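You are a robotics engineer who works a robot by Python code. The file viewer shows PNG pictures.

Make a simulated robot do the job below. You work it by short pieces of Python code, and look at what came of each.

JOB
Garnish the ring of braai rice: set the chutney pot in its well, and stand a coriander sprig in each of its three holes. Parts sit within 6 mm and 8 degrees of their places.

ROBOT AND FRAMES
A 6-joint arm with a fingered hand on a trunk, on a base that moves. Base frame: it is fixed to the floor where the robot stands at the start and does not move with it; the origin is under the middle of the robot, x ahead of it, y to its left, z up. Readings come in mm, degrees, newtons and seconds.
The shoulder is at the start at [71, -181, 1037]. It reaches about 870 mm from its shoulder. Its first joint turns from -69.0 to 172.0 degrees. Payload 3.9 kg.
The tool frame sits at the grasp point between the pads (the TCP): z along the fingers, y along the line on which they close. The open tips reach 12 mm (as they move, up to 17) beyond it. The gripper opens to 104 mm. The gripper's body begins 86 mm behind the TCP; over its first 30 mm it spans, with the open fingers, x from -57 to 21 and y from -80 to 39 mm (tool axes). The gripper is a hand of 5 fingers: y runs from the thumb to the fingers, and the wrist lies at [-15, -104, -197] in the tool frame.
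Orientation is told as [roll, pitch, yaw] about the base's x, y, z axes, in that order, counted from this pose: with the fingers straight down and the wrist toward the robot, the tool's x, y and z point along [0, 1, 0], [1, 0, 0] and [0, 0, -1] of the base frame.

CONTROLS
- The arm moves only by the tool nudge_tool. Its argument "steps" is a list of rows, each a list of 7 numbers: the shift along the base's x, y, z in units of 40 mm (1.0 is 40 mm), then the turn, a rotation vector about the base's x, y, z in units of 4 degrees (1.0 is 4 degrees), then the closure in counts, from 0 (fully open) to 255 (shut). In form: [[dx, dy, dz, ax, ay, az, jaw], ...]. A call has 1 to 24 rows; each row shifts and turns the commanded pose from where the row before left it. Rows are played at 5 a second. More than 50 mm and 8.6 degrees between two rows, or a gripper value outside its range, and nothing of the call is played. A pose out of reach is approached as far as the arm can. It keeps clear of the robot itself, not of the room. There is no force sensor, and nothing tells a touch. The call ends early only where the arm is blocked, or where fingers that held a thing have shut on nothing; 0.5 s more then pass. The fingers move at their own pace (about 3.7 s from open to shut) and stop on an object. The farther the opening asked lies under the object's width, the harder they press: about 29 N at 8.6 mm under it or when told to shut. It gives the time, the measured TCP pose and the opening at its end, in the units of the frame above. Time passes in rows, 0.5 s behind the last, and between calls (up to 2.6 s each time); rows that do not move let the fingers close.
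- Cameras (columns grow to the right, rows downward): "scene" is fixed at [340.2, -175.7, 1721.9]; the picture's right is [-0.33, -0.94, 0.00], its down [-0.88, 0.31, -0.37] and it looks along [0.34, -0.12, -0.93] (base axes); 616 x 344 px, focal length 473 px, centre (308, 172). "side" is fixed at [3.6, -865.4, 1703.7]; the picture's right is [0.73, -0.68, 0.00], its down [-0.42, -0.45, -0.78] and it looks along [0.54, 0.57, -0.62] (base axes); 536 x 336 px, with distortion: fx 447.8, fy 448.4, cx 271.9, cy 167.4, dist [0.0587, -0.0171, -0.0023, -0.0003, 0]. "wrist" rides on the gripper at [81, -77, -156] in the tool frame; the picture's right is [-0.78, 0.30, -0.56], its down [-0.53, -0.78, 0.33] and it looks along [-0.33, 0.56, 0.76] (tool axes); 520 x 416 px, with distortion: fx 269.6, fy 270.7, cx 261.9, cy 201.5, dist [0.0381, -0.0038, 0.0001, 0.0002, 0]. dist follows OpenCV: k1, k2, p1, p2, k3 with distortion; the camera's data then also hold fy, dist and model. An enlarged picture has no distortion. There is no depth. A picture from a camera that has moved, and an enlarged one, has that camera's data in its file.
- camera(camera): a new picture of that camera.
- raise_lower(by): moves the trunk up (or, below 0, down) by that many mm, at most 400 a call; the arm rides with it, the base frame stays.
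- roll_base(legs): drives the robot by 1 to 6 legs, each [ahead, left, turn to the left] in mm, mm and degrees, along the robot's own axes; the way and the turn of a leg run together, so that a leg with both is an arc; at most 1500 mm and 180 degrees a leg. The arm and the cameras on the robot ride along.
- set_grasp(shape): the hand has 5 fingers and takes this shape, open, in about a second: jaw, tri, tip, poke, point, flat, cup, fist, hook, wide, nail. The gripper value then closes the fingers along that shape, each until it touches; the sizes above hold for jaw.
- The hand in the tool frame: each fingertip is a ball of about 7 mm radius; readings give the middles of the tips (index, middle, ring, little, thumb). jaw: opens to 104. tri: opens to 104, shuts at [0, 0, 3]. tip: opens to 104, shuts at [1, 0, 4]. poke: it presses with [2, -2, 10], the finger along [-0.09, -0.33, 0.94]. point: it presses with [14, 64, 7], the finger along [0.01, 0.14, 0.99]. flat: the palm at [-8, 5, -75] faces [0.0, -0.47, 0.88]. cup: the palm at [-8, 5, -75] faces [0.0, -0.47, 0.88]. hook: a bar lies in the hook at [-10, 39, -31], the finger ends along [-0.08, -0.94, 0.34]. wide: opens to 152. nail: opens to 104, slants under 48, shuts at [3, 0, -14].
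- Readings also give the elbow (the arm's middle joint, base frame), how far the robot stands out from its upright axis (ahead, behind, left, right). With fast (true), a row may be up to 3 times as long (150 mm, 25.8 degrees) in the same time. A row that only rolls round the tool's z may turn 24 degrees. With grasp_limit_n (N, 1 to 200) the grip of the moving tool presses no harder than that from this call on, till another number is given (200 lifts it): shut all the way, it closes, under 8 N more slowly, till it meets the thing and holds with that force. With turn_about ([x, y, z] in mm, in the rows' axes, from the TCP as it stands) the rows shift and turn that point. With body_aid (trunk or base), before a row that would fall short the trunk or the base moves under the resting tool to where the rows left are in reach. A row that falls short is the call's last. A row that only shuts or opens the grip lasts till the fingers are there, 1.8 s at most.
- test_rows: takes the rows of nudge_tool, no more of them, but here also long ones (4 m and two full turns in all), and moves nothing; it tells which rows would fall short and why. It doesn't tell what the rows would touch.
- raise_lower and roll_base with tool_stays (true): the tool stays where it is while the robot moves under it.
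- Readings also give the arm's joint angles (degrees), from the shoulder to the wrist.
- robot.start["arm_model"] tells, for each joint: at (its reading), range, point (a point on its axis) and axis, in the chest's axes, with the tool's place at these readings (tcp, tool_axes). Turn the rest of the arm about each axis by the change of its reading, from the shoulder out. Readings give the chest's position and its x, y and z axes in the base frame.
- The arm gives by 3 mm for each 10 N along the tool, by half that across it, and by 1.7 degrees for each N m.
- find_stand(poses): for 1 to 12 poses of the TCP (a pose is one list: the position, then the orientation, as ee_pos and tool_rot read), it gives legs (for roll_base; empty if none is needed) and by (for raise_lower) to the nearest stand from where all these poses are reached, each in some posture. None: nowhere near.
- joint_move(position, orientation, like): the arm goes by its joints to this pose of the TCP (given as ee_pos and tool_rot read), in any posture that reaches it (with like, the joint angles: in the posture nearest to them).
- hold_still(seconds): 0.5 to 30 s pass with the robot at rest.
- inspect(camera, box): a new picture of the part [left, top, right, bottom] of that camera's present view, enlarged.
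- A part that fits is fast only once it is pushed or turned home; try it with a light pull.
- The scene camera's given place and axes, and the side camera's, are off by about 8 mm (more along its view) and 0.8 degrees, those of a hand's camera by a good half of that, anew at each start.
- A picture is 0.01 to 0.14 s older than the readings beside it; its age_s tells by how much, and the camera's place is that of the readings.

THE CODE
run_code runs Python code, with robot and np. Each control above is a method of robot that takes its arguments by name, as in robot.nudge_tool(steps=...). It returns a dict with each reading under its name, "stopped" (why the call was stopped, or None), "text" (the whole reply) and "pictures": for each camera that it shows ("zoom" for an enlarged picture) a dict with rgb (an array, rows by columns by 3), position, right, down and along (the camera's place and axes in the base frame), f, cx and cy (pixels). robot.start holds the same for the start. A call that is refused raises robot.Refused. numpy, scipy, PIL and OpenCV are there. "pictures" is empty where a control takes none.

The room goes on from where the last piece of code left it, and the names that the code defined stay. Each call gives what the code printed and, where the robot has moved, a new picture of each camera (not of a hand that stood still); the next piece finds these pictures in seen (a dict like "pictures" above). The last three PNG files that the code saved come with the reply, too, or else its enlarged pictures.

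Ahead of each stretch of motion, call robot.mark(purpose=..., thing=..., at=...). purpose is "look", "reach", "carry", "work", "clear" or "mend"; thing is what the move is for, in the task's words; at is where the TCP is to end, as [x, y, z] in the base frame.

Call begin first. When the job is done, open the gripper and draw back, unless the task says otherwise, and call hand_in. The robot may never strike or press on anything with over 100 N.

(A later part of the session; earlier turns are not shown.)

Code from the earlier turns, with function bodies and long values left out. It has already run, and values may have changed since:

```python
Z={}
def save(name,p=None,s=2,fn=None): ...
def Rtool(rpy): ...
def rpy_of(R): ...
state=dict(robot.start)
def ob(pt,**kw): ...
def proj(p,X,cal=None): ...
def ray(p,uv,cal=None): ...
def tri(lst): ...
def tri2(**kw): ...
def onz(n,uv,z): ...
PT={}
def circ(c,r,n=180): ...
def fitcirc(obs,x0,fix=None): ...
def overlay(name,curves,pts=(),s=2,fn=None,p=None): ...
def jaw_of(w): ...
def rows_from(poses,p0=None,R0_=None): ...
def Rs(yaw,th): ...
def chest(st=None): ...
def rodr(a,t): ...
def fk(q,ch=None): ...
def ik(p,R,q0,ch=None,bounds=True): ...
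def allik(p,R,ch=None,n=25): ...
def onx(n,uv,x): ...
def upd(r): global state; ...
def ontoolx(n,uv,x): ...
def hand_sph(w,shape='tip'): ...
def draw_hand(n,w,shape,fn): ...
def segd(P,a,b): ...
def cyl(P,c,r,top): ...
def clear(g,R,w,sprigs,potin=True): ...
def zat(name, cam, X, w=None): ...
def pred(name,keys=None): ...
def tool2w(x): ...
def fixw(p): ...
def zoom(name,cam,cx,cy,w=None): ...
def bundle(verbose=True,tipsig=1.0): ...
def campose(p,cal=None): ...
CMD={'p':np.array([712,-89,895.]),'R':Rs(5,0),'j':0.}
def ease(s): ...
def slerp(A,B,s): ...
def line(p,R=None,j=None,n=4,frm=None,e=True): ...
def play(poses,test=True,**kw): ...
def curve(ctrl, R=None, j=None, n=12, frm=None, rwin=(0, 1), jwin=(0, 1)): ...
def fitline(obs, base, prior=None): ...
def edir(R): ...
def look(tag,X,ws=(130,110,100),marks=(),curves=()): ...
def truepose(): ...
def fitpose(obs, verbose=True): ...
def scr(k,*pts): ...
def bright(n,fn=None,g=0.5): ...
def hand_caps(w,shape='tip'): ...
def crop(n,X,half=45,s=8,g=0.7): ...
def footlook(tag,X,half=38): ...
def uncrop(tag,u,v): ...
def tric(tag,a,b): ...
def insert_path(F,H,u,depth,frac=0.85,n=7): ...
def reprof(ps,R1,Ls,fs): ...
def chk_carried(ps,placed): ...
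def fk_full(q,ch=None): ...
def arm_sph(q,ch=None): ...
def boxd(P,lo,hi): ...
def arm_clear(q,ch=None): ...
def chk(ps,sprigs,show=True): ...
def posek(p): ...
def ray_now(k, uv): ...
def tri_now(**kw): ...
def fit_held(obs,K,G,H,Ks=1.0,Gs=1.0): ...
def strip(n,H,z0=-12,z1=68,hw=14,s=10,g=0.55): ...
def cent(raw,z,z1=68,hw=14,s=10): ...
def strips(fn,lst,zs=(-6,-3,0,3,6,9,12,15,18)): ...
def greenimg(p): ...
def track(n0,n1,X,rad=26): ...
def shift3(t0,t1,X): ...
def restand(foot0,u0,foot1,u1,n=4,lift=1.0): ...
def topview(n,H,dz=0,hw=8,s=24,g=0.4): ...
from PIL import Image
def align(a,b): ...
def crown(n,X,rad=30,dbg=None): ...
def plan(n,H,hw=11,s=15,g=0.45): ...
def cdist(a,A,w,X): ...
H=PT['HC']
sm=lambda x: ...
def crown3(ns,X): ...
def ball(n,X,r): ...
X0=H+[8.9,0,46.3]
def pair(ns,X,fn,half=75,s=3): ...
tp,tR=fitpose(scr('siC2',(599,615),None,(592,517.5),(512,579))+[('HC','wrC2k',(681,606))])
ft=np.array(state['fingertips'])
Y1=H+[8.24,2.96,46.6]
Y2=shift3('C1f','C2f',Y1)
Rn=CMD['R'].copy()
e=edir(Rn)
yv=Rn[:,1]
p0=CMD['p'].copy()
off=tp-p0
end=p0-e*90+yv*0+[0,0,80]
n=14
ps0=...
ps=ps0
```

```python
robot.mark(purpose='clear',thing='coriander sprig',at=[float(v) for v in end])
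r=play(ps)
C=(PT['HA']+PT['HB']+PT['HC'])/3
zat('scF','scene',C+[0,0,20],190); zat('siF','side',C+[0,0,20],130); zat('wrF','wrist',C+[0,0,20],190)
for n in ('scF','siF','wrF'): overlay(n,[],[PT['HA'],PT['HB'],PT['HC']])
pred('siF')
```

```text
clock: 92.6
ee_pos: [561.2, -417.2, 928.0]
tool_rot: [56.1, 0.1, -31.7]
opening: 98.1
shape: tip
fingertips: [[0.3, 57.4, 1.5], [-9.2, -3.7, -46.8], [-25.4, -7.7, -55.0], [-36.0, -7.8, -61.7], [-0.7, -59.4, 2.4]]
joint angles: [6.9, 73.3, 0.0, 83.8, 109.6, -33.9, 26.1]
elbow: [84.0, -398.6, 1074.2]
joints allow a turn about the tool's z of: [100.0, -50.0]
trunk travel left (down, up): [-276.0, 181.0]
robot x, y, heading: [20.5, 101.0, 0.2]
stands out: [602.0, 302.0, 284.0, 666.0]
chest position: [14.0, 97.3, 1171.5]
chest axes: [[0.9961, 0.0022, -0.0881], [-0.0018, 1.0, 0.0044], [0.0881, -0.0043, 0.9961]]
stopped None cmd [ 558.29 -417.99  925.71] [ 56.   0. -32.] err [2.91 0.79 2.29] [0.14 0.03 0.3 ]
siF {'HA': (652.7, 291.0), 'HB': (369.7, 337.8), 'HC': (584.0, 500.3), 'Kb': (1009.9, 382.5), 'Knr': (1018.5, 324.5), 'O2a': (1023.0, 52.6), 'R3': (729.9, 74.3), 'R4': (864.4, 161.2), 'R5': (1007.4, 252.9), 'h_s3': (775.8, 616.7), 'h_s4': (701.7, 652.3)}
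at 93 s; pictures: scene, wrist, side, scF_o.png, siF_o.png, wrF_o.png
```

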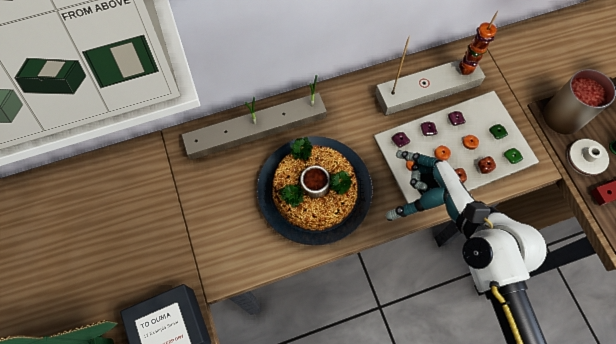

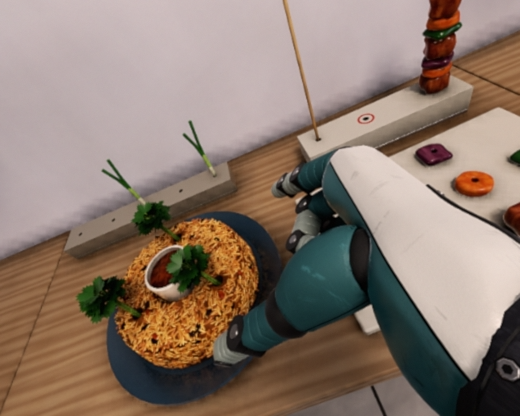

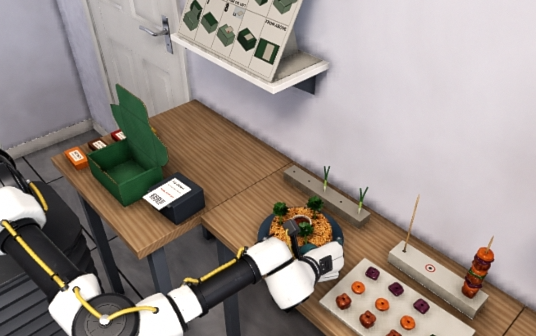

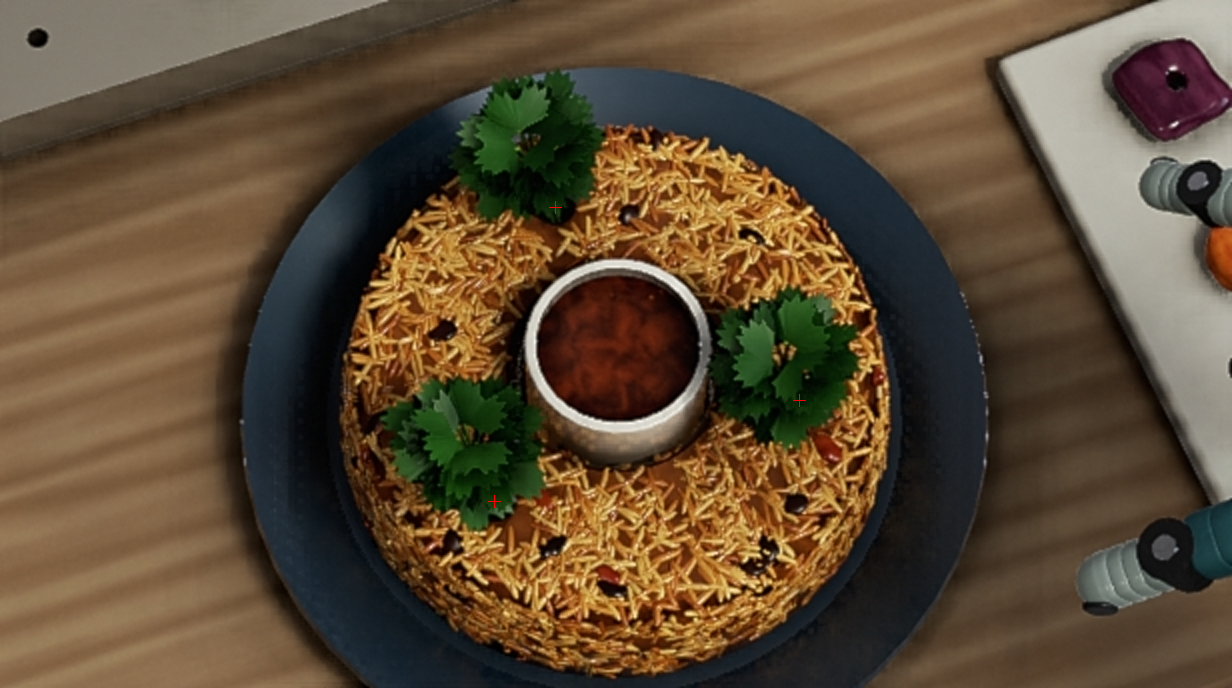

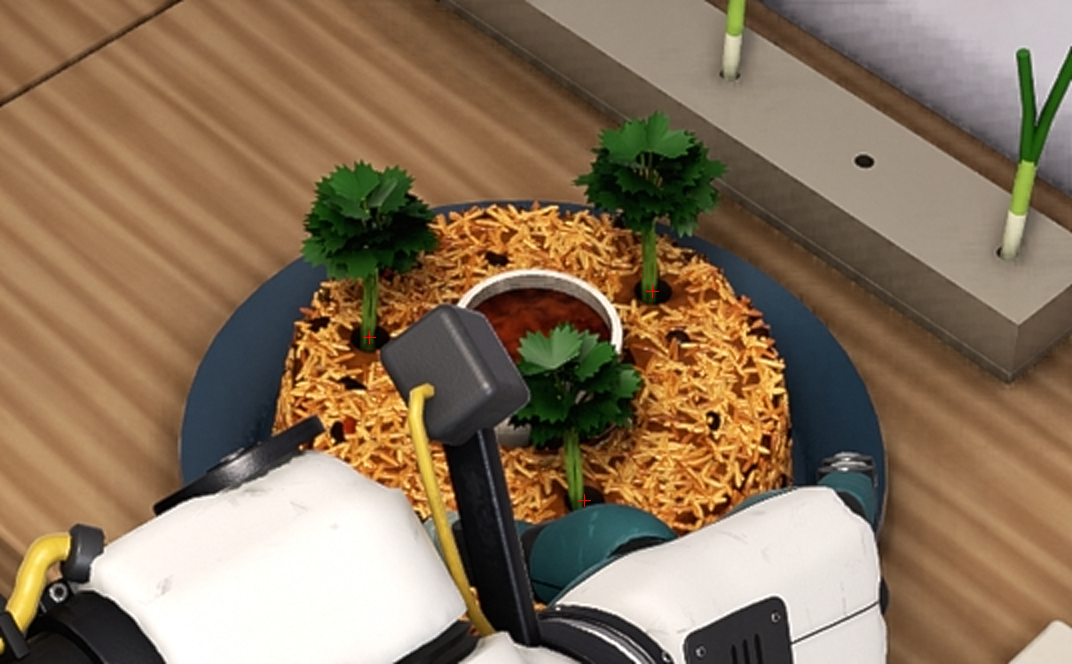

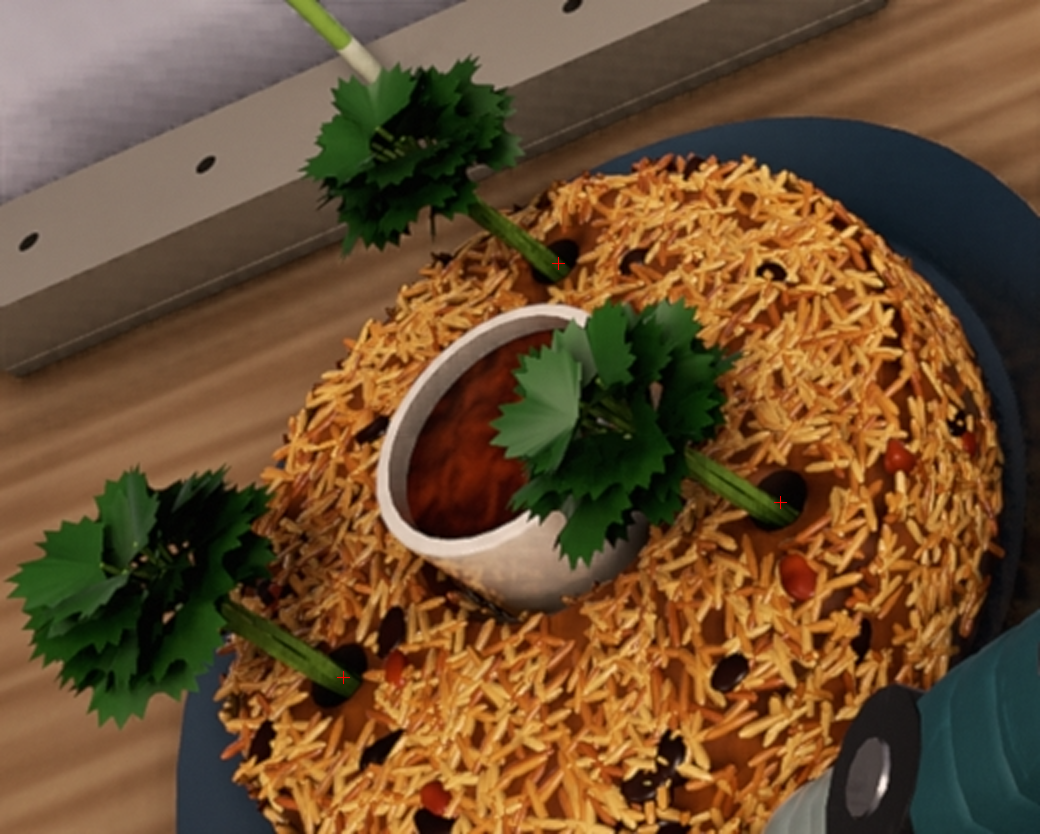

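```python
fitpose([('h_s3','siF',(771,615.5)),('h_s4','siF',(697.5,652)),('HA','wrF',(556,262)),('HB','wrF',(339.5,676)),('HC','wrF',(778,501)),('R1','wrF',(28.5,241)),('R2','wrF',(206,164))])
for h in ('HA','HB','HC'):
    zat('wrF'+h,'wrist',PT[h]+[0,0,30],87); zat('siF'+h,'side',PT[h]+[0,0,30],90); zat('scF'+h,'scene',PT[h]+[0,0,30],103)
    X=PT[h]+[0,6,46]
    for it in range(3):
        kw={n:crown(n,X)[0] for n in (['scF'+h,'wrF'+h]+(['siF'+h] if h!='HC' else []))}; X,res=tri2(**kw)
    d=X-PT[h]; print(h,d,res,'lean',np.degrees(np.arctan(np.hypot(*d[:2])/(d[2]+16.7))))
shift3('C2f','FHC',Y2)
strips('stF',[('wrFHA','HA'),('wrFHB','HB'),('wrFHC','HC'),('siFHC','HC')],zs=(-3,0,3,6,9,12,15,18,21))
a=robot.start['pictures']['scene']['rgb']; b=robot.camera(camera='scene')['pictures']['scene']['rgb']
Image.fromarray(np.hstack([a,b]).astype(np.uint8)).save('cmp_sc.png')
a=robot.start['pictures']['side']['rgb']; b=robot.camera(camera='side')['pictures']['side']['rgb']
Image.fromarray(np.hstack([a,b]).astype(np.uint8)).save('cmp_si.png')
```

```text
d [-0.16  0.58 -0.64 -0.27 -0.04 -0.07] maxres 0.27982234380831017 true [ 561.04 -416.62  927.36] true-cmd [2.75 1.38 1.66] [-0.13 -0.    0.23]
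HA [ 2.64  6.92 46.78] [1.08 0.54 0.71] lean 6.656264976086126
HB [ 2.73  5.69 46.87] [0.88 0.89 0.36] lean 5.666008729983703
HC [-2.61  9.76 46.11] [0.17 0.17] lean 9.134846851906097
sc 0.964 -0.2
si 0.874 -0.1
shift [ 1.19  1.68 -0.33] [0.07 0.07]
wrFHA HA t [ 0.52 -0.85] [(-3, -1.35, 4.9), (0, -1.5, 5.2), (3, -1.5, 4.8), (6, -1.65, 4.3), (9, -1.8, 4.0), (12, -2.0, 3.8), (15, -2.3, 4.0), (18, -2.8, 4.2), (21, -3.15, 4.1)]
wrFHB HB t [ 0.78 -0.63] [(-3, -0.6, 4.6), (0, -0.4, 5.0), (3, -0.5, 5.0), (6, -0.5, 4.4), (9, -0.25, 4.3), (12, -0.2, 4.4), (15, -0.1, 4.4), (18, 0.1, 4.4), (21, 0.2, 4.2)]
wrFHC HC t [ 0.54 -0.84] [(-3, -1.95, 4.9), (0, -2.55, 5.3), (3, -3.1, 5.2), (6, -3.3, 4.6), (9, -3.8, 4.4), (12, -4.1, 4.6), (15, -4.4, 4.4), (18, -4.7, 4.2), (21, -5.05, 4.1)]
siFHC HC t [ 0.65 -0.76] [(-3, -1.85, 4.1), (0, -2.1, 5.6), (3, -2.5, 5.2), (6, -2.8, 4.6), (9, -3.35, 4.5), (12, -3.5, 4.4), (15, -3.85, 4.3), (18, -4.2, 4.4), (21, -4.5, 4.2)]
at 93 s; pictures: stF.png, cmp_sc.png, cmp_si.png
```

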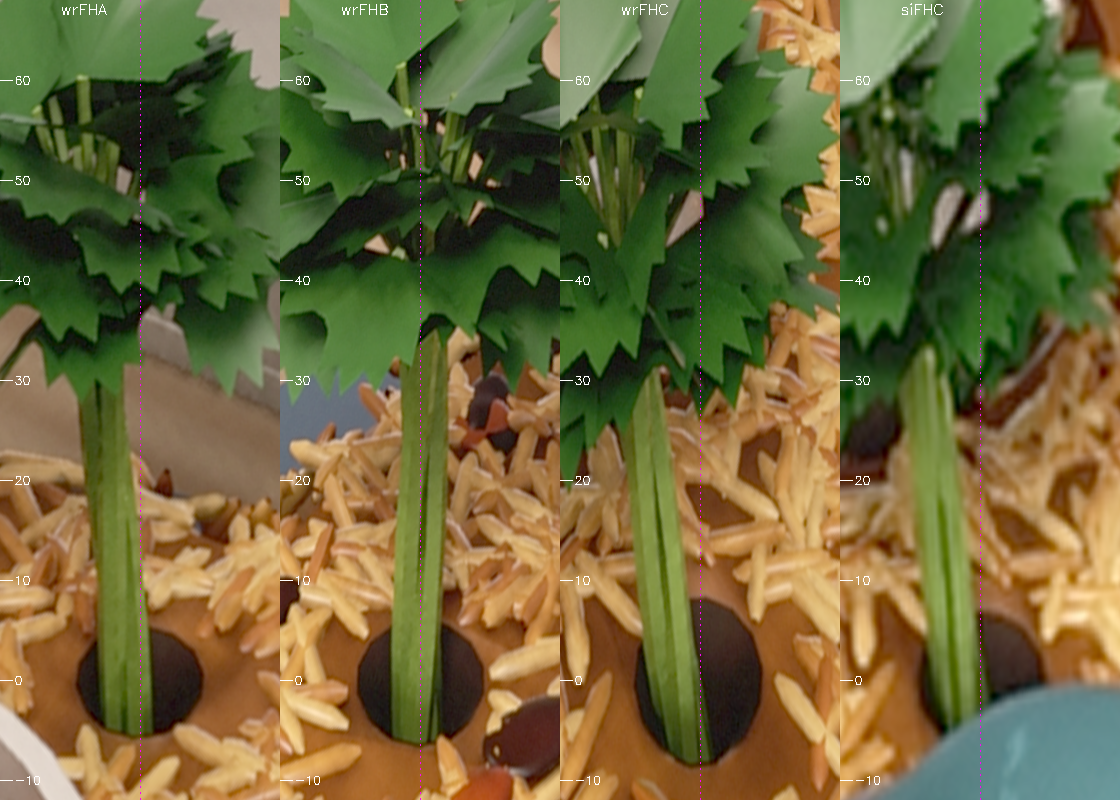

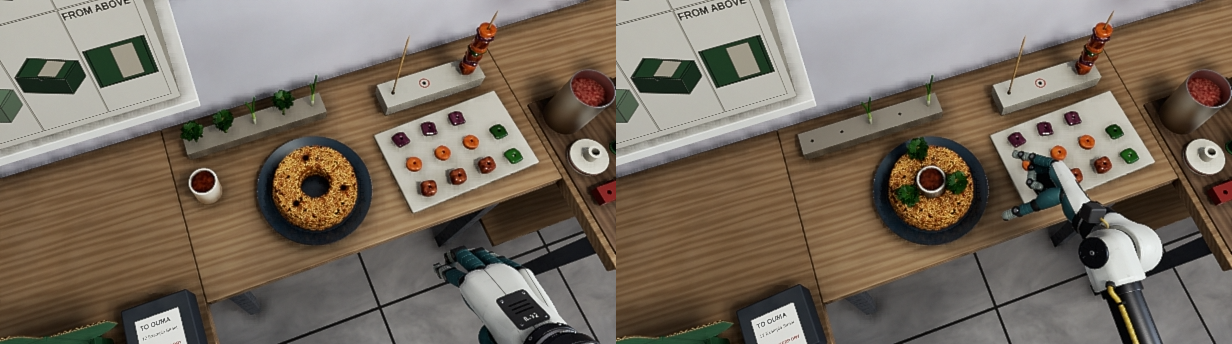

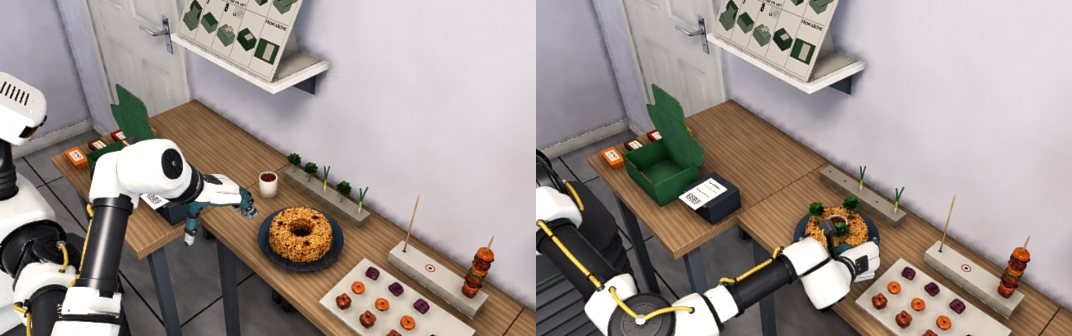

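```python
uu=np.array([np.cos(np.radians(60)),np.sin(np.radians(60)),0]); vv=np.array([-uu[1],uu[0],0])
for nm,x in (('23',(9.0,1.8)),('E',(8.9,0)),('C1',(8.24,2.96)),('C2',(-3.7,7.6)),('F',(-2.5,9.4))): print(nm,np.round([np.r_[x,0]@uu,np.r_[x,0]@vv],1))
tp,tR=truepose()
zat('scFh','scene',tp+tR@np.array([0,-10,-40]),130)
thumb=np.array([[-0.7,-59.4,2.4],[0,-51.5,-13],[2,-37,-46],[8,-36,-92.]]); index=np.array([[0.3,57.4,1.5],[2,56,-15],[5,49,-38],[12,26,-78.]])
overlay('scFh',[tp+thumb@tR.T,tp+index@tR.T],list(tp+thumb@tR.T)+list(tp+index@tR.T))
```

```text
23 [ 6.1 -6.9]
E [ 4.5 -7.7]
C1 [ 6.7 -5.7]
C2 [4.7 7. ]
F [6.9 6.9]
at 93 s; pictures: scFh_o.png
```

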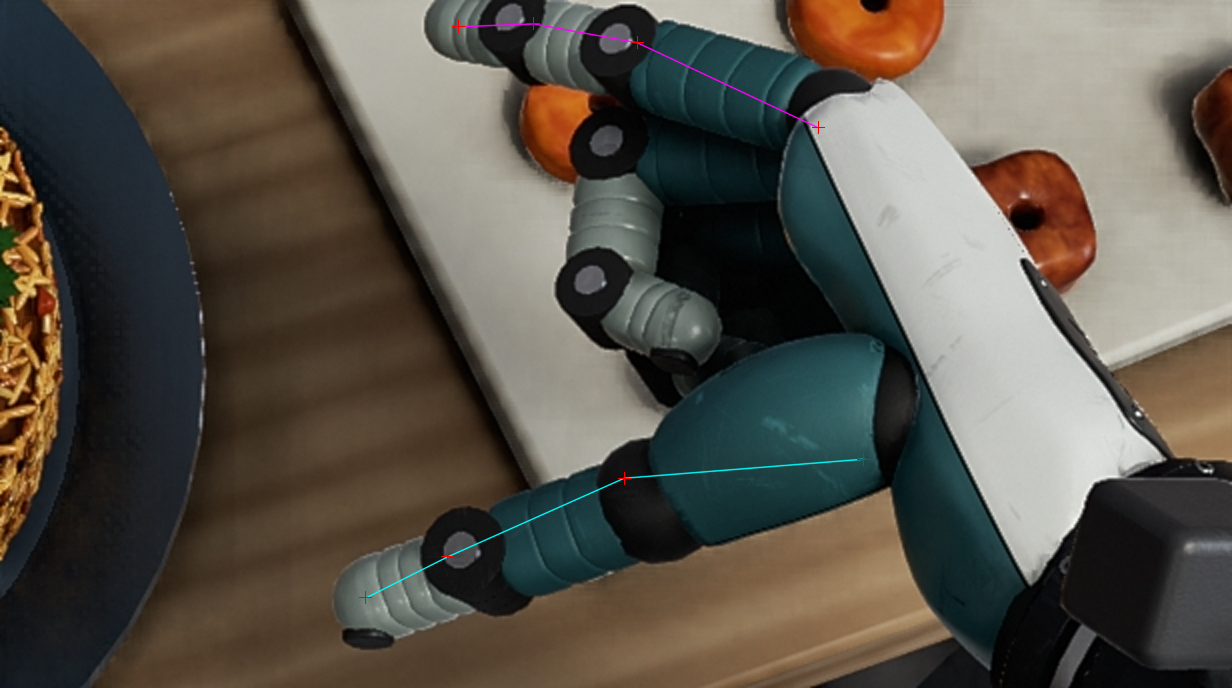

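```python
from scipy.interpolate import BSpline
thumb=np.array([[-0.7,-59.4,2.4],[0,-52,-18],[2,-42,-52],[8,-36,-92.]])
def open_sph():
    caps=[(thumb[0],thumb[1],8.5),(thumb[1],thumb[2],9.5),(thumb[2],thumb[3],14),(index[0],index[1],7.5),(index[1],index[2],8),(index[2],index[3],9.5)]+hand_caps(26)[6:]
    return np.array([list(a+(b-a)*s)+[r] for a,b,r in caps for s in np.linspace(0,1,max(2,int(np.linalg.norm(a-b)/4)))])
SO=open_sph(); H=PT['HC']; Xc=H+[-2.5,9.4,46.3]; nn=np.array([np.cos(np.radians(-27)),np.sin(np.radians(-27)),0])
Rn=Rs(-63,52); off=np.array([1.5,1.0,1.8]); Ra=CMD['R'].copy()
T0=CMD['p']+Ra@thumb[0]; T1=Xc-nn*22.5+[0,0,1.5]-off
def along(ctrl,ds):
    P=np.array(ctrl); k=2; kn=np.r_[[0]*k,np.linspace(0,1,len(P)-k+1),[1]*k]; X=BSpline(kn,P,k)(np.linspace(0,1,800)); L=np.r_[0,np.cumsum(np.linalg.norm(np.diff(X,axis=0),axis=1))]
    ds=np.array(ds,float); tail=ds[-7:].sum(); ds[:-7]*=(L[-1]-tail)/ds[:-7].sum(); s=np.cumsum(ds); print('len',L[-1],ds)
    return np.array([np.interp(s,L,X[:,a]) for a in range(3)]).T
TT=along([T0,T1-nn*42+[-4,-12,14],T1-nn*24,T1],[2,6,9,12,13,13,13,12,11,9,7,5.5,4,3,2.5,2,1.5,0.6]); ps=[]
for i,T in enumerate(TT):
    R=slerp(Ra,Rn,sm((i+1)/11.)); ps.append((T-R@thumb[0],R,0.))
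print(chk(ps,['HA','HB']))
for p,R,j in ps:
    P=p+off+SO[:,:3]@R.T; d=np.linalg.norm(P-Xc,axis=1)-SO[:,3]; i=d.argmin(); v=Xc-P[i]; oth=d[22:].min()
    print(np.round(p+off+R@thumb[0]-H,1),'crown',round(d[i],1),SO[i].round(),'az',round(np.degrees(np.arctan2(v[1],v[0]))),'others',round(oth,1),'HB',round((np.linalg.norm(P-(PT['HB']+[3,5.5,46]),axis=1)-SO[:,3]).min()),'pot',round((cyl(P,C,28,C[2]+21)-SO[:,3]).min()))
print(robot.test_rows(steps=rows_from(ps))['text'])
```

```text
len 127.62666298700168 [ 2.03  6.09  9.13 12.17 13.19 13.19 13.19 12.17 11.16  9.13  7.1   5.5   4.    3.    2.5   2.    1.5   0.6 ]
[ 559. -417.  925.] 104 [272, 221, 146, 211, 106, 137, 404, 257, 410] [  6.  73.  84. 109. -33.  27.] 0.0
[ 561. -414.  923.] 104 [271, 220, 140, 209, 103, 135, 405, 252, 411] [  4.  73.  87. 104. -29.  33.] 0.0
[ 563. -409.  919.] 104 [270, 218, 131, 207, 96, 127, 406, 242, 409] [  0.  74.  91.  94. -24.  45.] 0.0
[ 567. -402.  914.] 104 [269, 215, 119, 203, 86, 116, 403, 227, 381] [ -2.  71.  94.  75. -22.  62.] 0.0
[ 571. -395.  909.] 104 [268, 212, 106, 200, 76, 105, 375, 212, 355] [ -2.  67.  97.  57. -24.  78.] 0.0
[ 574. -388.  904.] 104 [268, 210, 93, 197, 67, 93, 352, 200, 332] [ -1.  63.  98.  43. -28.  88.] 0.0
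[ 578. -381.  899.] 104 [267, 208, 81, 194, 58, 81, 330, 190, 310] [  1.  58. 100.  33. -33.  95.] 0.0
[ 582. -375.  894.] 104 [266, 206, 69, 191, 50, 71, 311, 181, 291] [  3.  53. 101.  25. -38.  98.] 0.0
[ 586. -370.  888.] 104 [264, 203, 59, 187, 44, 60, 295, 172, 275] [  5.  48. 101.  20. -42.  99.] 0.0
[ 593. -371.  884.] 104 [259, 199, 54, 181, 39, 51, 281, 165, 268] [  8.  45.  99.  17. -44.  98.] 0.0
[ 599. -373.  882.] 104 [254, 195, 52, 175, 38, 45, 275, 161, 266] [  9.  44.  98.  16. -45.  97.] 0.0
[ 604. -374.  882.] 104 [249, 191, 51, 170, 37, 41, 272, 159, 266] [ 11.  43.  97.  17. -45.  95.] 0.0
[ 607. -376.  881.] 104 [245, 188, 51, 167, 36, 39, 271, 157, 267] [ 12.  42.  96.  17. -45.  94.] 0.0
[ 610. -377.  881.] 104 [242, 186, 51, 164, 36, 37, 270, 157, 267] [ 13.  42.  95.  17. -45.  93.] 0.0
[ 612. -378.  881.] 104 [240, 184, 51, 162, 36, 36, 270, 156, 267] [ 13.  41.  94.  17. -45.  93.] 0.0
[ 614. -379.  881.] 104 [238, 183, 51, 161, 36, 35, 269, 156, 268] [ 14.  41.  94.  18. -45.  92.] 0.0
[ 616. -380.  881.] 104 [237, 182, 52, 159, 36, 34, 269, 155, 268] [ 14.  41.  93.  18. -45.  92.] 0.0
[ 616. -380.  881.] 104 [236, 182, 52, 159, 36, 34, 269, 155, 268] [ 14.  41.  93.  18. -45.  92.] 0.0
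min {'wall': 236, 'onion': 182, 'sprig': 51, 'rack': 159, 'ring': 36, 'pot': 34, 'Ltable': 269, 'table': 155, 'disp': 266}
34
[-103.3  -37.6   92. ] crown 111.7 [ -1. -59.   2.   8.] az 25 others 112.4 HB 175 pot 138
[-100.3  -32.8   89.7] crown 106.6 [ -1. -59.   2.   8.] az 23 others 110.1 HB 169 pot 134
[-95.9 -25.6  86.3] crown 98.9 [ -1. -59.   2.   8.] az 21 others 106.6 HB 160 pot 126
[-89.8 -16.1  81.7] crown 89.1 [ -1. -59.   2.   8.] az 16 others 101.4 HB 148 pot 115
[-83.1  -5.9  76.6] crown 79.0 [ -1. -59.   2.   8.] az 11 others 95.9 HB 135 pot 103
[-76.3   4.1  71.4] crown 69.6 [ -1. -59.   2.   8.] az 4 others 90.4 HB 122 pot 91
[-69.2  13.8  66. ] crown 61.2 [ -1. -59.   2.   8.] az -4 others 84.4 HB 109 pot 80
[-62.2  22.2  60.8] crown 54.2 [ -1. -59.   2.   8.] az -12 others 75.4 HB 97 pot 69
[-54.7  28.4  55.3] crown 47.8 [ -1. -59.   2.   8.] az -20 others 67.1 HB 87 pot 59
[-46.7  28.6  51.2] crown 39.9 [ -1. -59.   2.   8.] az -23 others 62.0 HB 82 pot 50
[-40.   27.   49.3] crown 33.1 [ -1. -59.   2.   8.] az -25 others 59.1 HB 80 pot 44
[-34.9  25.2  48.5] crown 27.6 [ -1. -59.   2.   8.] az -26 others 57.5 HB 79 pot 40
[-31.2  23.7  48.1] crown 23.6 [ -1. -59.   2.   8.] az -26 others 56.9 HB 79 pot 37
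[-28.5  22.5  47.9] crown 20.6 [ -1. -59.   2.   8.] az -27 others 56.7 HB 79 pot 36
[-26.2  21.4  47.9] crown 18.1 [ -1. -59.   2.   8.] az -27 others 56.7 HB 79 pot 34
[-24.4  20.6  47.8] crown 16.1 [ -1. -59.   2.   8.] az -27 others 56.8 HB 80 pot 34
[-23.1  19.9  47.8] crown 14.6 [ -1. -59.   2.   8.] az -27 others 56.9 HB 80 pot 33
[-22.5  19.6  47.8] crown 14.0 [ -1. -59.   2.   8.] az -27 others 57.0 HB 80 pot 33
every row is in reach
fingertips at the last pose, as now bent (base frame): [[645.0, -430.0, 881.0], [577.0, -395.0, 904.0], [561.0, -400.0, 896.0], [550.0, -405.0, 892.0], [591.0, -325.0, 881.0]]
at 93 s; pictures: scene, wrist, side
```

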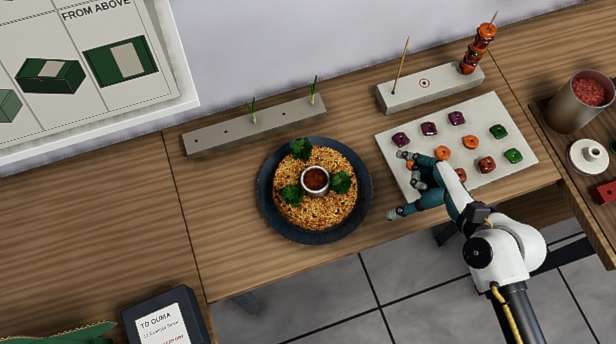

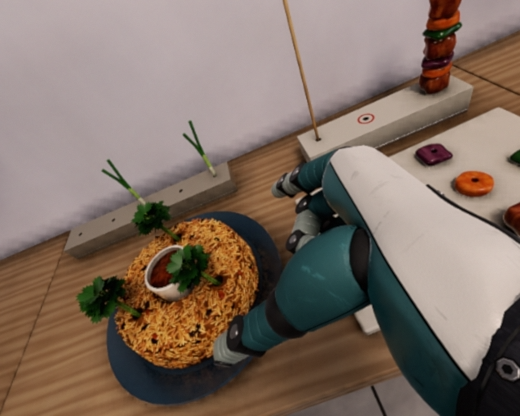

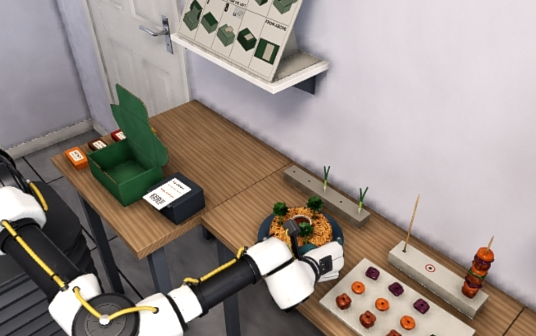

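```python
T1=Xc-nn*23.0+[0,0,1.5]-off
TT=along([T0,T1-nn*42+[-4,-12,14],T1-nn*24,T1],[2,5,8,10,11.5,12,12,12,11,10,8.5,7,5.5,4,3,2.5,2,1.5,0.6]); ps=[]
for i,T in enumerate(TT):
    R=slerp(Ra,Rn,sm((i+1)/13.)); ps.append((T-R@thumb[0],R,0.))
print(chk(ps,['HA','HB'],False))
robot.mark(purpose='mend',thing='coriander sprig',at=[float(v) for v in ps[-1][0]])
r=play(ps)
look('D1',H+[-20,-15,45],ws=(130,110,100),marks=[PT['HC']])
zat('wrD1k','wrist',H+[0,0,28],150); bright('wrD1k',g=0.6)
zat('scD1f','scene',H+[0,0,30],103); zat('siD1f','side',H+[0,0,30],90)
```

```text
len 127.56121131340183 [ 1.99  4.98  7.96  9.95 11.44 11.94 11.94 11.94 10.95  9.95  8.46  6.97  5.5   4.    3.    2.5   2.    1.5   0.6 ]
min {'wall': 237, 'onion': 182, 'sprig': 51, 'rack': 159, 'ring': 36, 'pot': 34, 'Ltable': 269, 'table': 155, 'disp': 266}
34
clock: 96.5
ee_pos: [614.6, -379.2, 883.9]
tool_rot: [52.2, 0.1, -62.7]
opening: 98.1
shape: tip
fingertips: [[0.3, 57.4, 1.5], [-9.2, -3.7, -46.8], [-25.4, -7.7, -55.0], [-36.0, -7.8, -61.7], [-0.7, -59.4, 2.4]]
joint angles: [13.7, 41.6, 0.0, 94.6, 17.8, -45.5, 92.2]
elbow: [123.6, -299.4, 930.7]
joints allow a turn about the tool's z of: [130.0, -40.0]
trunk travel left (down, up): [-276.0, 181.0]
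robot x, y, heading: [20.5, 101.0, 0.2]
stands out: [634.0, 302.0, 284.0, 557.0]
chest position: [15.7, 97.6, 1171.7]
chest axes: [[0.9961, 0.0021, -0.0884], [-0.0018, 1.0, 0.0037], [0.0884, -0.0035, 0.9961]]
stopped None cmd [ 615.71 -379.71  880.84] [ 52.   0. -63.] err [-1.11  0.51  3.06] [ 0.18 -0.13  0.3 ]
wrD1 {'HC': (382.6, 596.3)}
scD1 {'HA': (51.8, 23.4), 'HC': (474.0, 357.0), 'h_s2': (1231.2, 662.0), 'h_s3': (1191.8, 406.3), 'h_s4': (1180.9, 560.6)}
siD1 {'HA': (623.0, 110.8), 'HB': (258.8, 171.0), 'HC': (534.7, 380.1), 'h_s1': (536.1, 496.2), 'h_s2': (407.2, 480.3), 'h_s3': (559.9, 384.9), 'h_s4': (430.4, 368.4)}
at 97 s; pictures: scene, wrist, side, scD1_o.png, siD1_o.png, wrD1k_b.png
```

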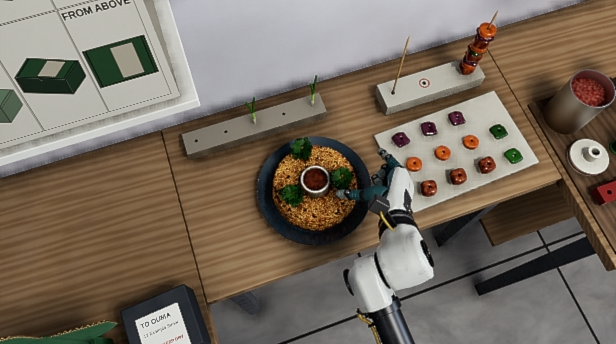

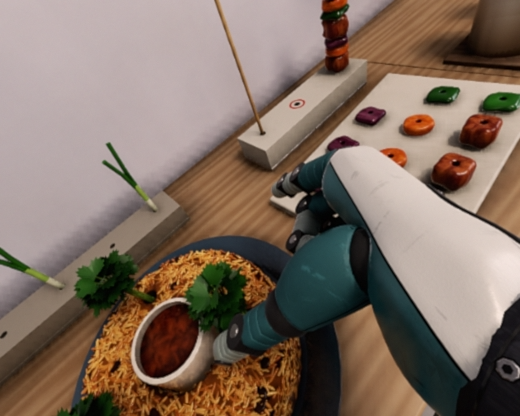

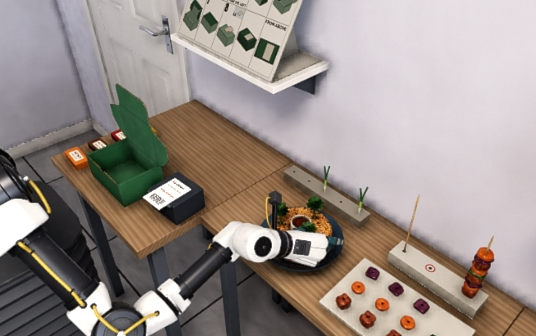

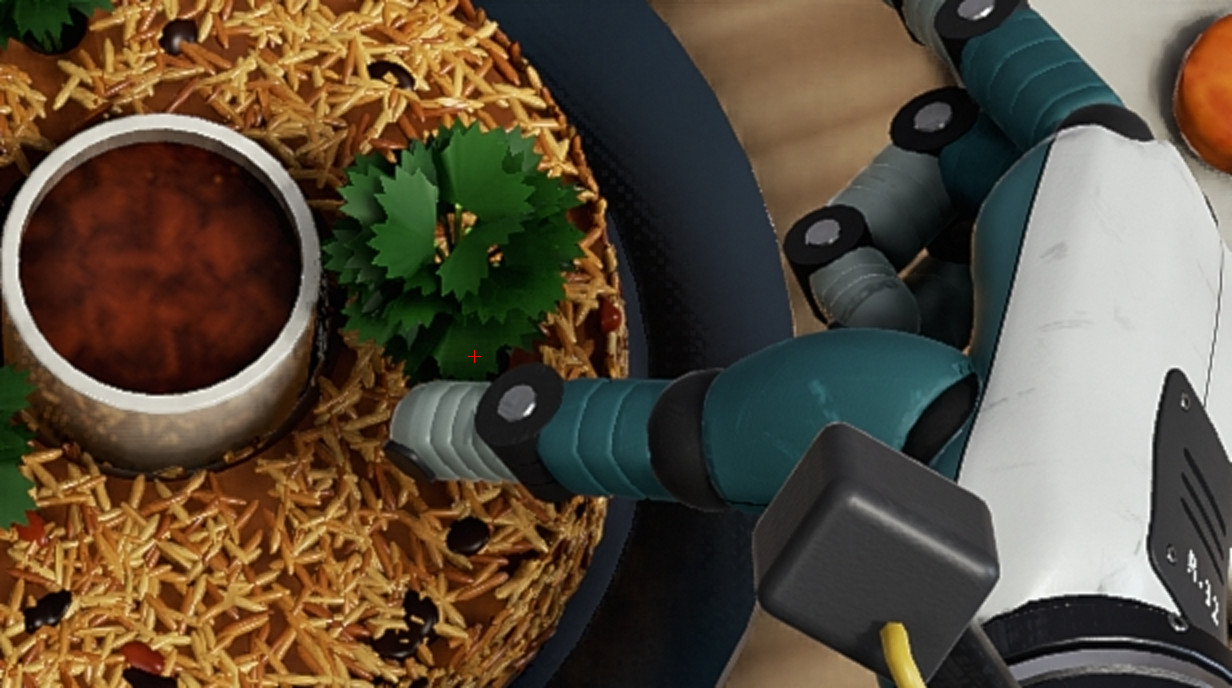

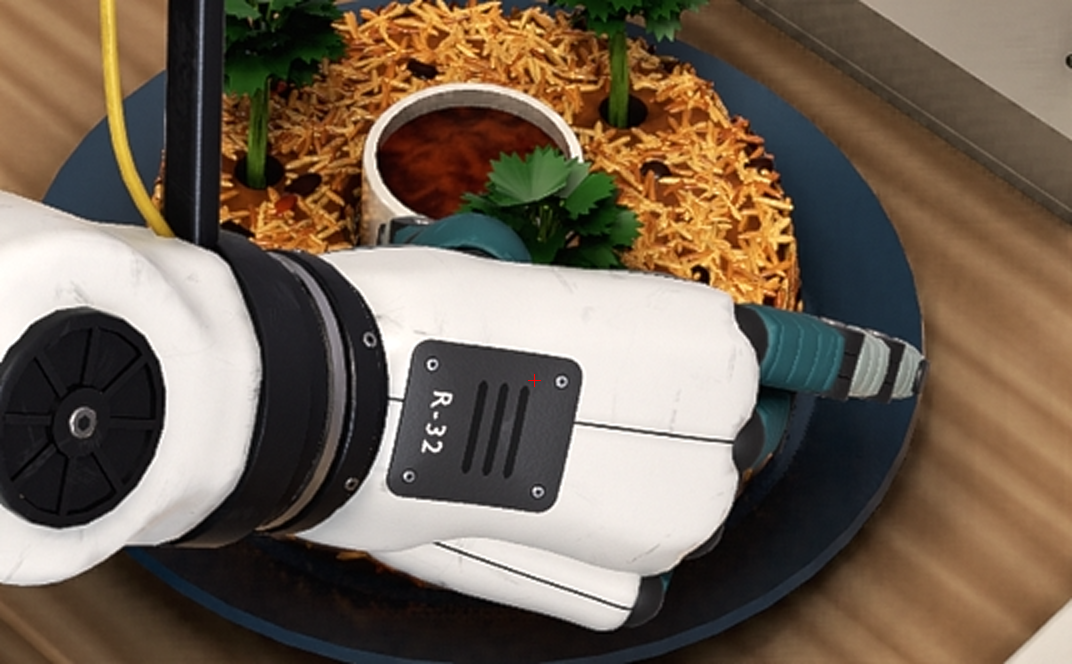

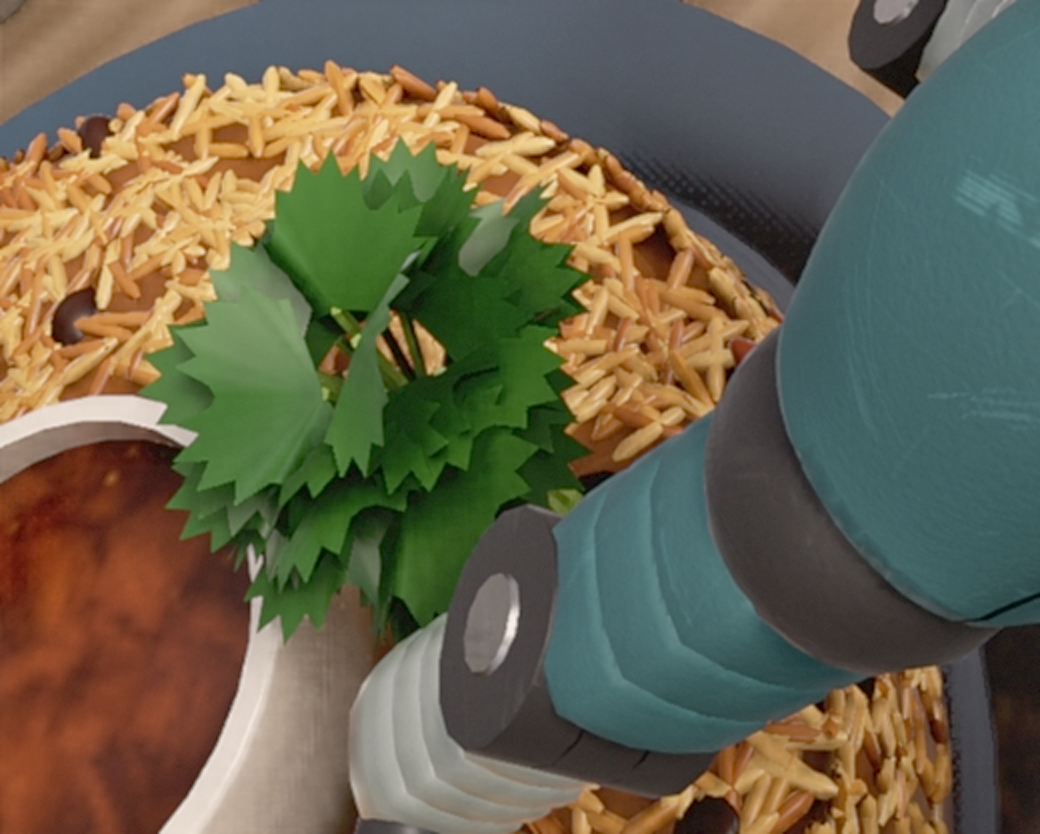

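```python
tp,tR=fitpose(scr('siD1',(537.5,492),(408.5,476.5),(561.5,381.5),(432.5,364.5))+scr('scD1',None,None,(1186,401),(1172,553)))
print('thumb',tp+tR@thumb[0]-H)
def sc_track(n0,n1,X,rad=15):
    uv,cc,ang=track(n0,n1,X,rad); c,d=ray(Z[n1],np.array(uv)/2); Y=c+d*(X[2]-c[2])/d[2]; D=Y-H
    print(n0,n1,round(cc,3),round(float(ang),1),D.round(2),'u,v',round(D@uu,2),round(D@vv,2)); return Y
for n0,X in (('scEHC',H+[8.9,0,46.3]),('scC1f',H+[8.3,2.96,46.4])):
    for n1 in ('scD1f',):
        try: sc_track(n0,n1,X); sc_track(n0,n1,X,22)
        except Exception as ex: print(ex)
X3=crown3(['scD1f','wrD1k'],H+[7,4,46.3])
pair(['scC1f','scD1f'],H+[8.3,2.96,46.4],'p1',80,4); pair(['siC1f','siD1f'],H+[8.3,2.96,46.4],'p2',64,5)
```

```text
d [ 1.19  0.54 -0.24 -0.    0.04 -0.04] maxres 0.2836464508023613 true [ 615.79 -378.66  883.66] true-cmd [0.08 1.05 2.83] [ 0.18 -0.1   0.26]
thumb [-24.65  19.78  48.95]
scEHC scD1f 0.925 -12.8 [ 4.06  5.06 46.3 ] u,v 6.41 -0.99
scEHC scD1f 0.904 -12.9 [ 4.93  5.   46.3 ] u,v 6.8 -1.77
scC1f scD1f 0.876 2.4 [ 4.22  5.38 46.4 ] u,v 6.77 -0.96
scC1f scD1f 0.917 1.8 [ 4.84  5.15 46.4 ] u,v 6.88 -1.62
crown [ 4.14  5.83 47.23] [0.12 0.12] [20.9, 20.2]
at 97 s; pictures: crw.png, p1.png, p2.png
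```

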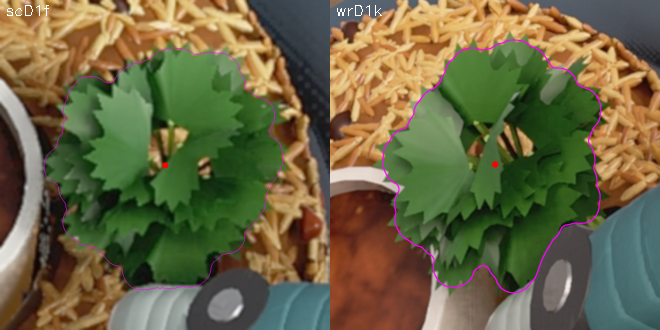

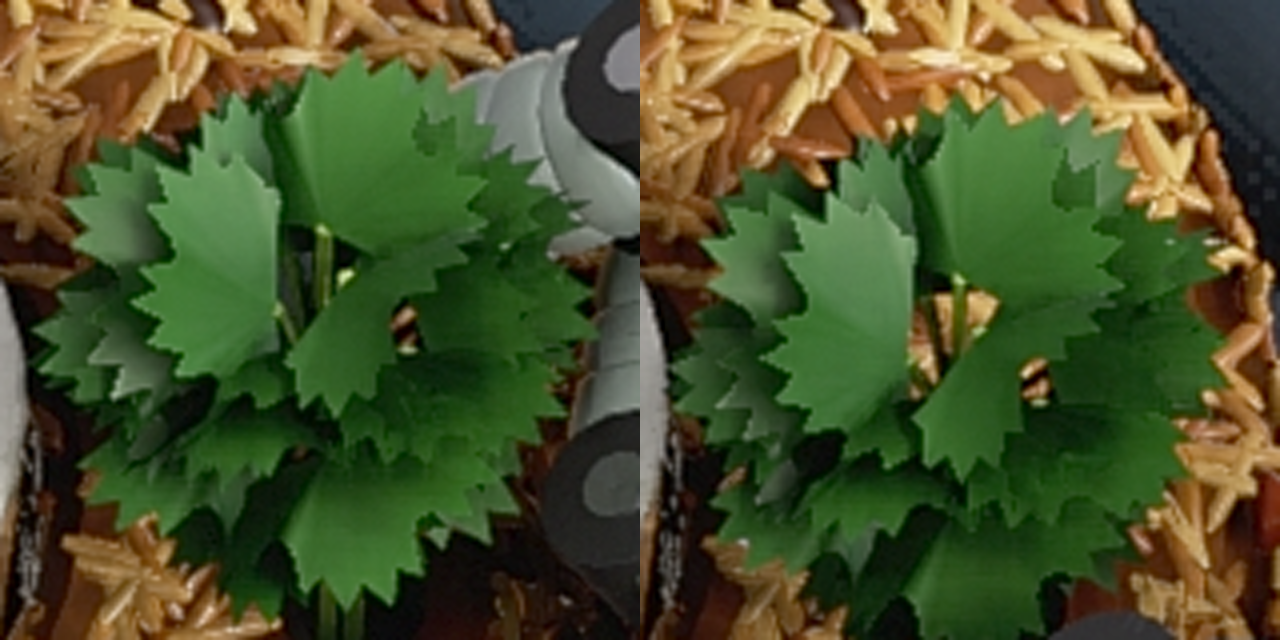

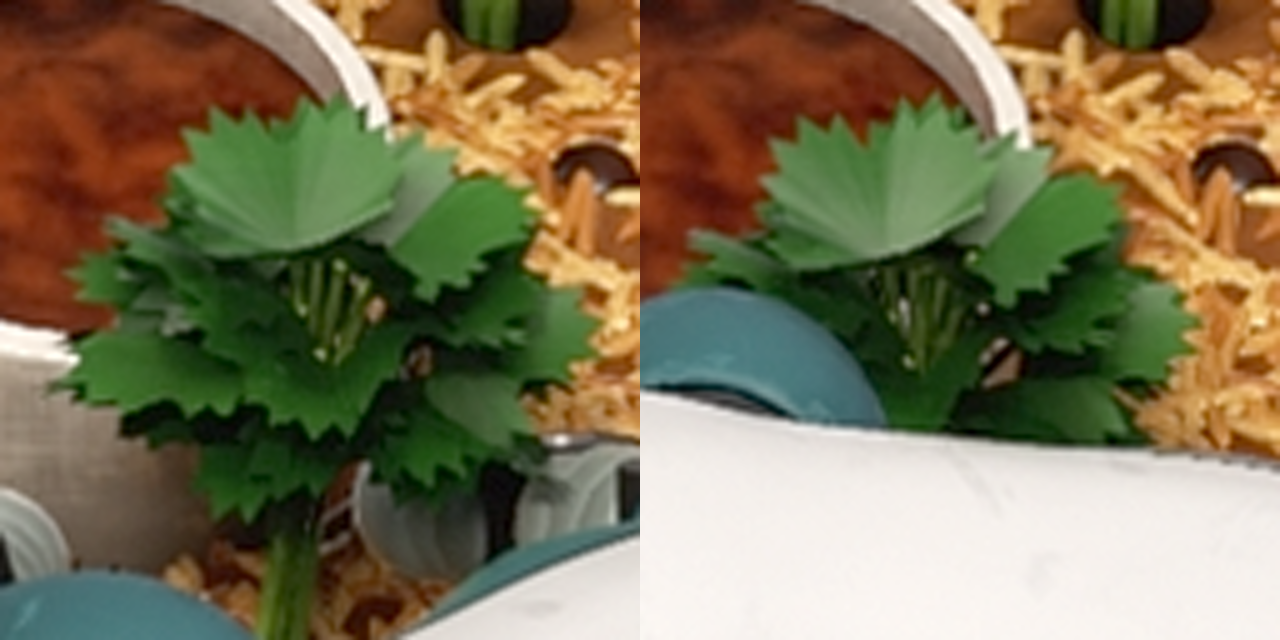

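```python
p0=CMD['p'].copy(); ps=[(p0+nn*d,CMD['R'].copy(),0.) for d in (0.9,1.8,2.4)]
robot.mark(purpose='mend',thing='coriander sprig',at=[float(v) for v in ps[-1][0]])
r=play(ps)
zat('scD2f','scene',H+[0,0,30],103); zat('siD2f','side',H+[0,0,30],90); zat('wrD2k','wrist',H+[0,0,28],150)
XD1=H+[4.5,5.3,46.5]
sc_track('scD1f','scD2f',XD1,15); sc_track('scD1f','scD2f',XD1,20); sc_track('scC1f','scD2f',H+[8.3,2.96,46.4],18); sc_track('scEHC','scD2f',H+[8.9,0,46.3],18)
X3=crown3(['scD2f','wrD2k'],H+[7,4,46.3])
pair(['scD1f','scD2f'],H+[0,5,46.4],'p1',100,3); pair(['siD1f','siD2f'],H+[8.3,2.96,46.4],'p2',64,5)
```

```text
clock: 97.5
ee_pos: [619.1, -380.6, 881.7]
tool_rot: [52.2, 0.1, -62.7]
opening: 98.1
shape: tip
fingertips: [[0.3, 57.4, 1.5], [-9.2, -3.7, -46.8], [-25.4, -7.7, -55.0], [-36.0, -7.8, -61.7], [-0.7, -59.4, 2.4]]
joint angles: [14.4, 41.2, 0.0, 93.9, 18.0, -45.4, 91.5]
elbow: [124.7, -299.2, 927.9]
joints allow a turn about the tool's z of: [130.0, -40.0]
trunk travel left (down, up): [-276.0, 181.0]
robot x, y, heading: [20.5, 101.0, 0.2]
stands out: [637.0, 302.0, 284.0, 558.0]
chest position: [15.7, 97.7, 1171.7]
chest axes: [[0.9961, 0.0021, -0.0884], [-0.0018, 1.0, 0.0037], [0.0884, -0.0035, 0.9961]]
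stopped None cmd [ 617.84 -380.8   880.84] [ 52.   0. -63.] err [1.26 0.2  0.86] [ 0.18 -0.13  0.3 ]
scD1f scD2f 0.97 -1.8 [ 7.06  3.77 46.5 ] u,v 6.8 -4.22
scD1f scD2f 0.971 -1.7 [ 6.81  4.   46.5 ] u,v 6.87 -3.9
scC1f scD2f 0.921 0.2 [ 7.03  3.85 46.4 ] u,v 6.85 -4.16
scEHC scD2f 0.925 -14.5 [ 6.96  3.62 46.3 ] u,v 6.61 -4.22
crown [ 7.06  4.1  45.45] [0.35 0.35] [20.7, 20.2]
at 98 s; pictures: scene, wrist, side, crw.png, p1.png, p2.png
```

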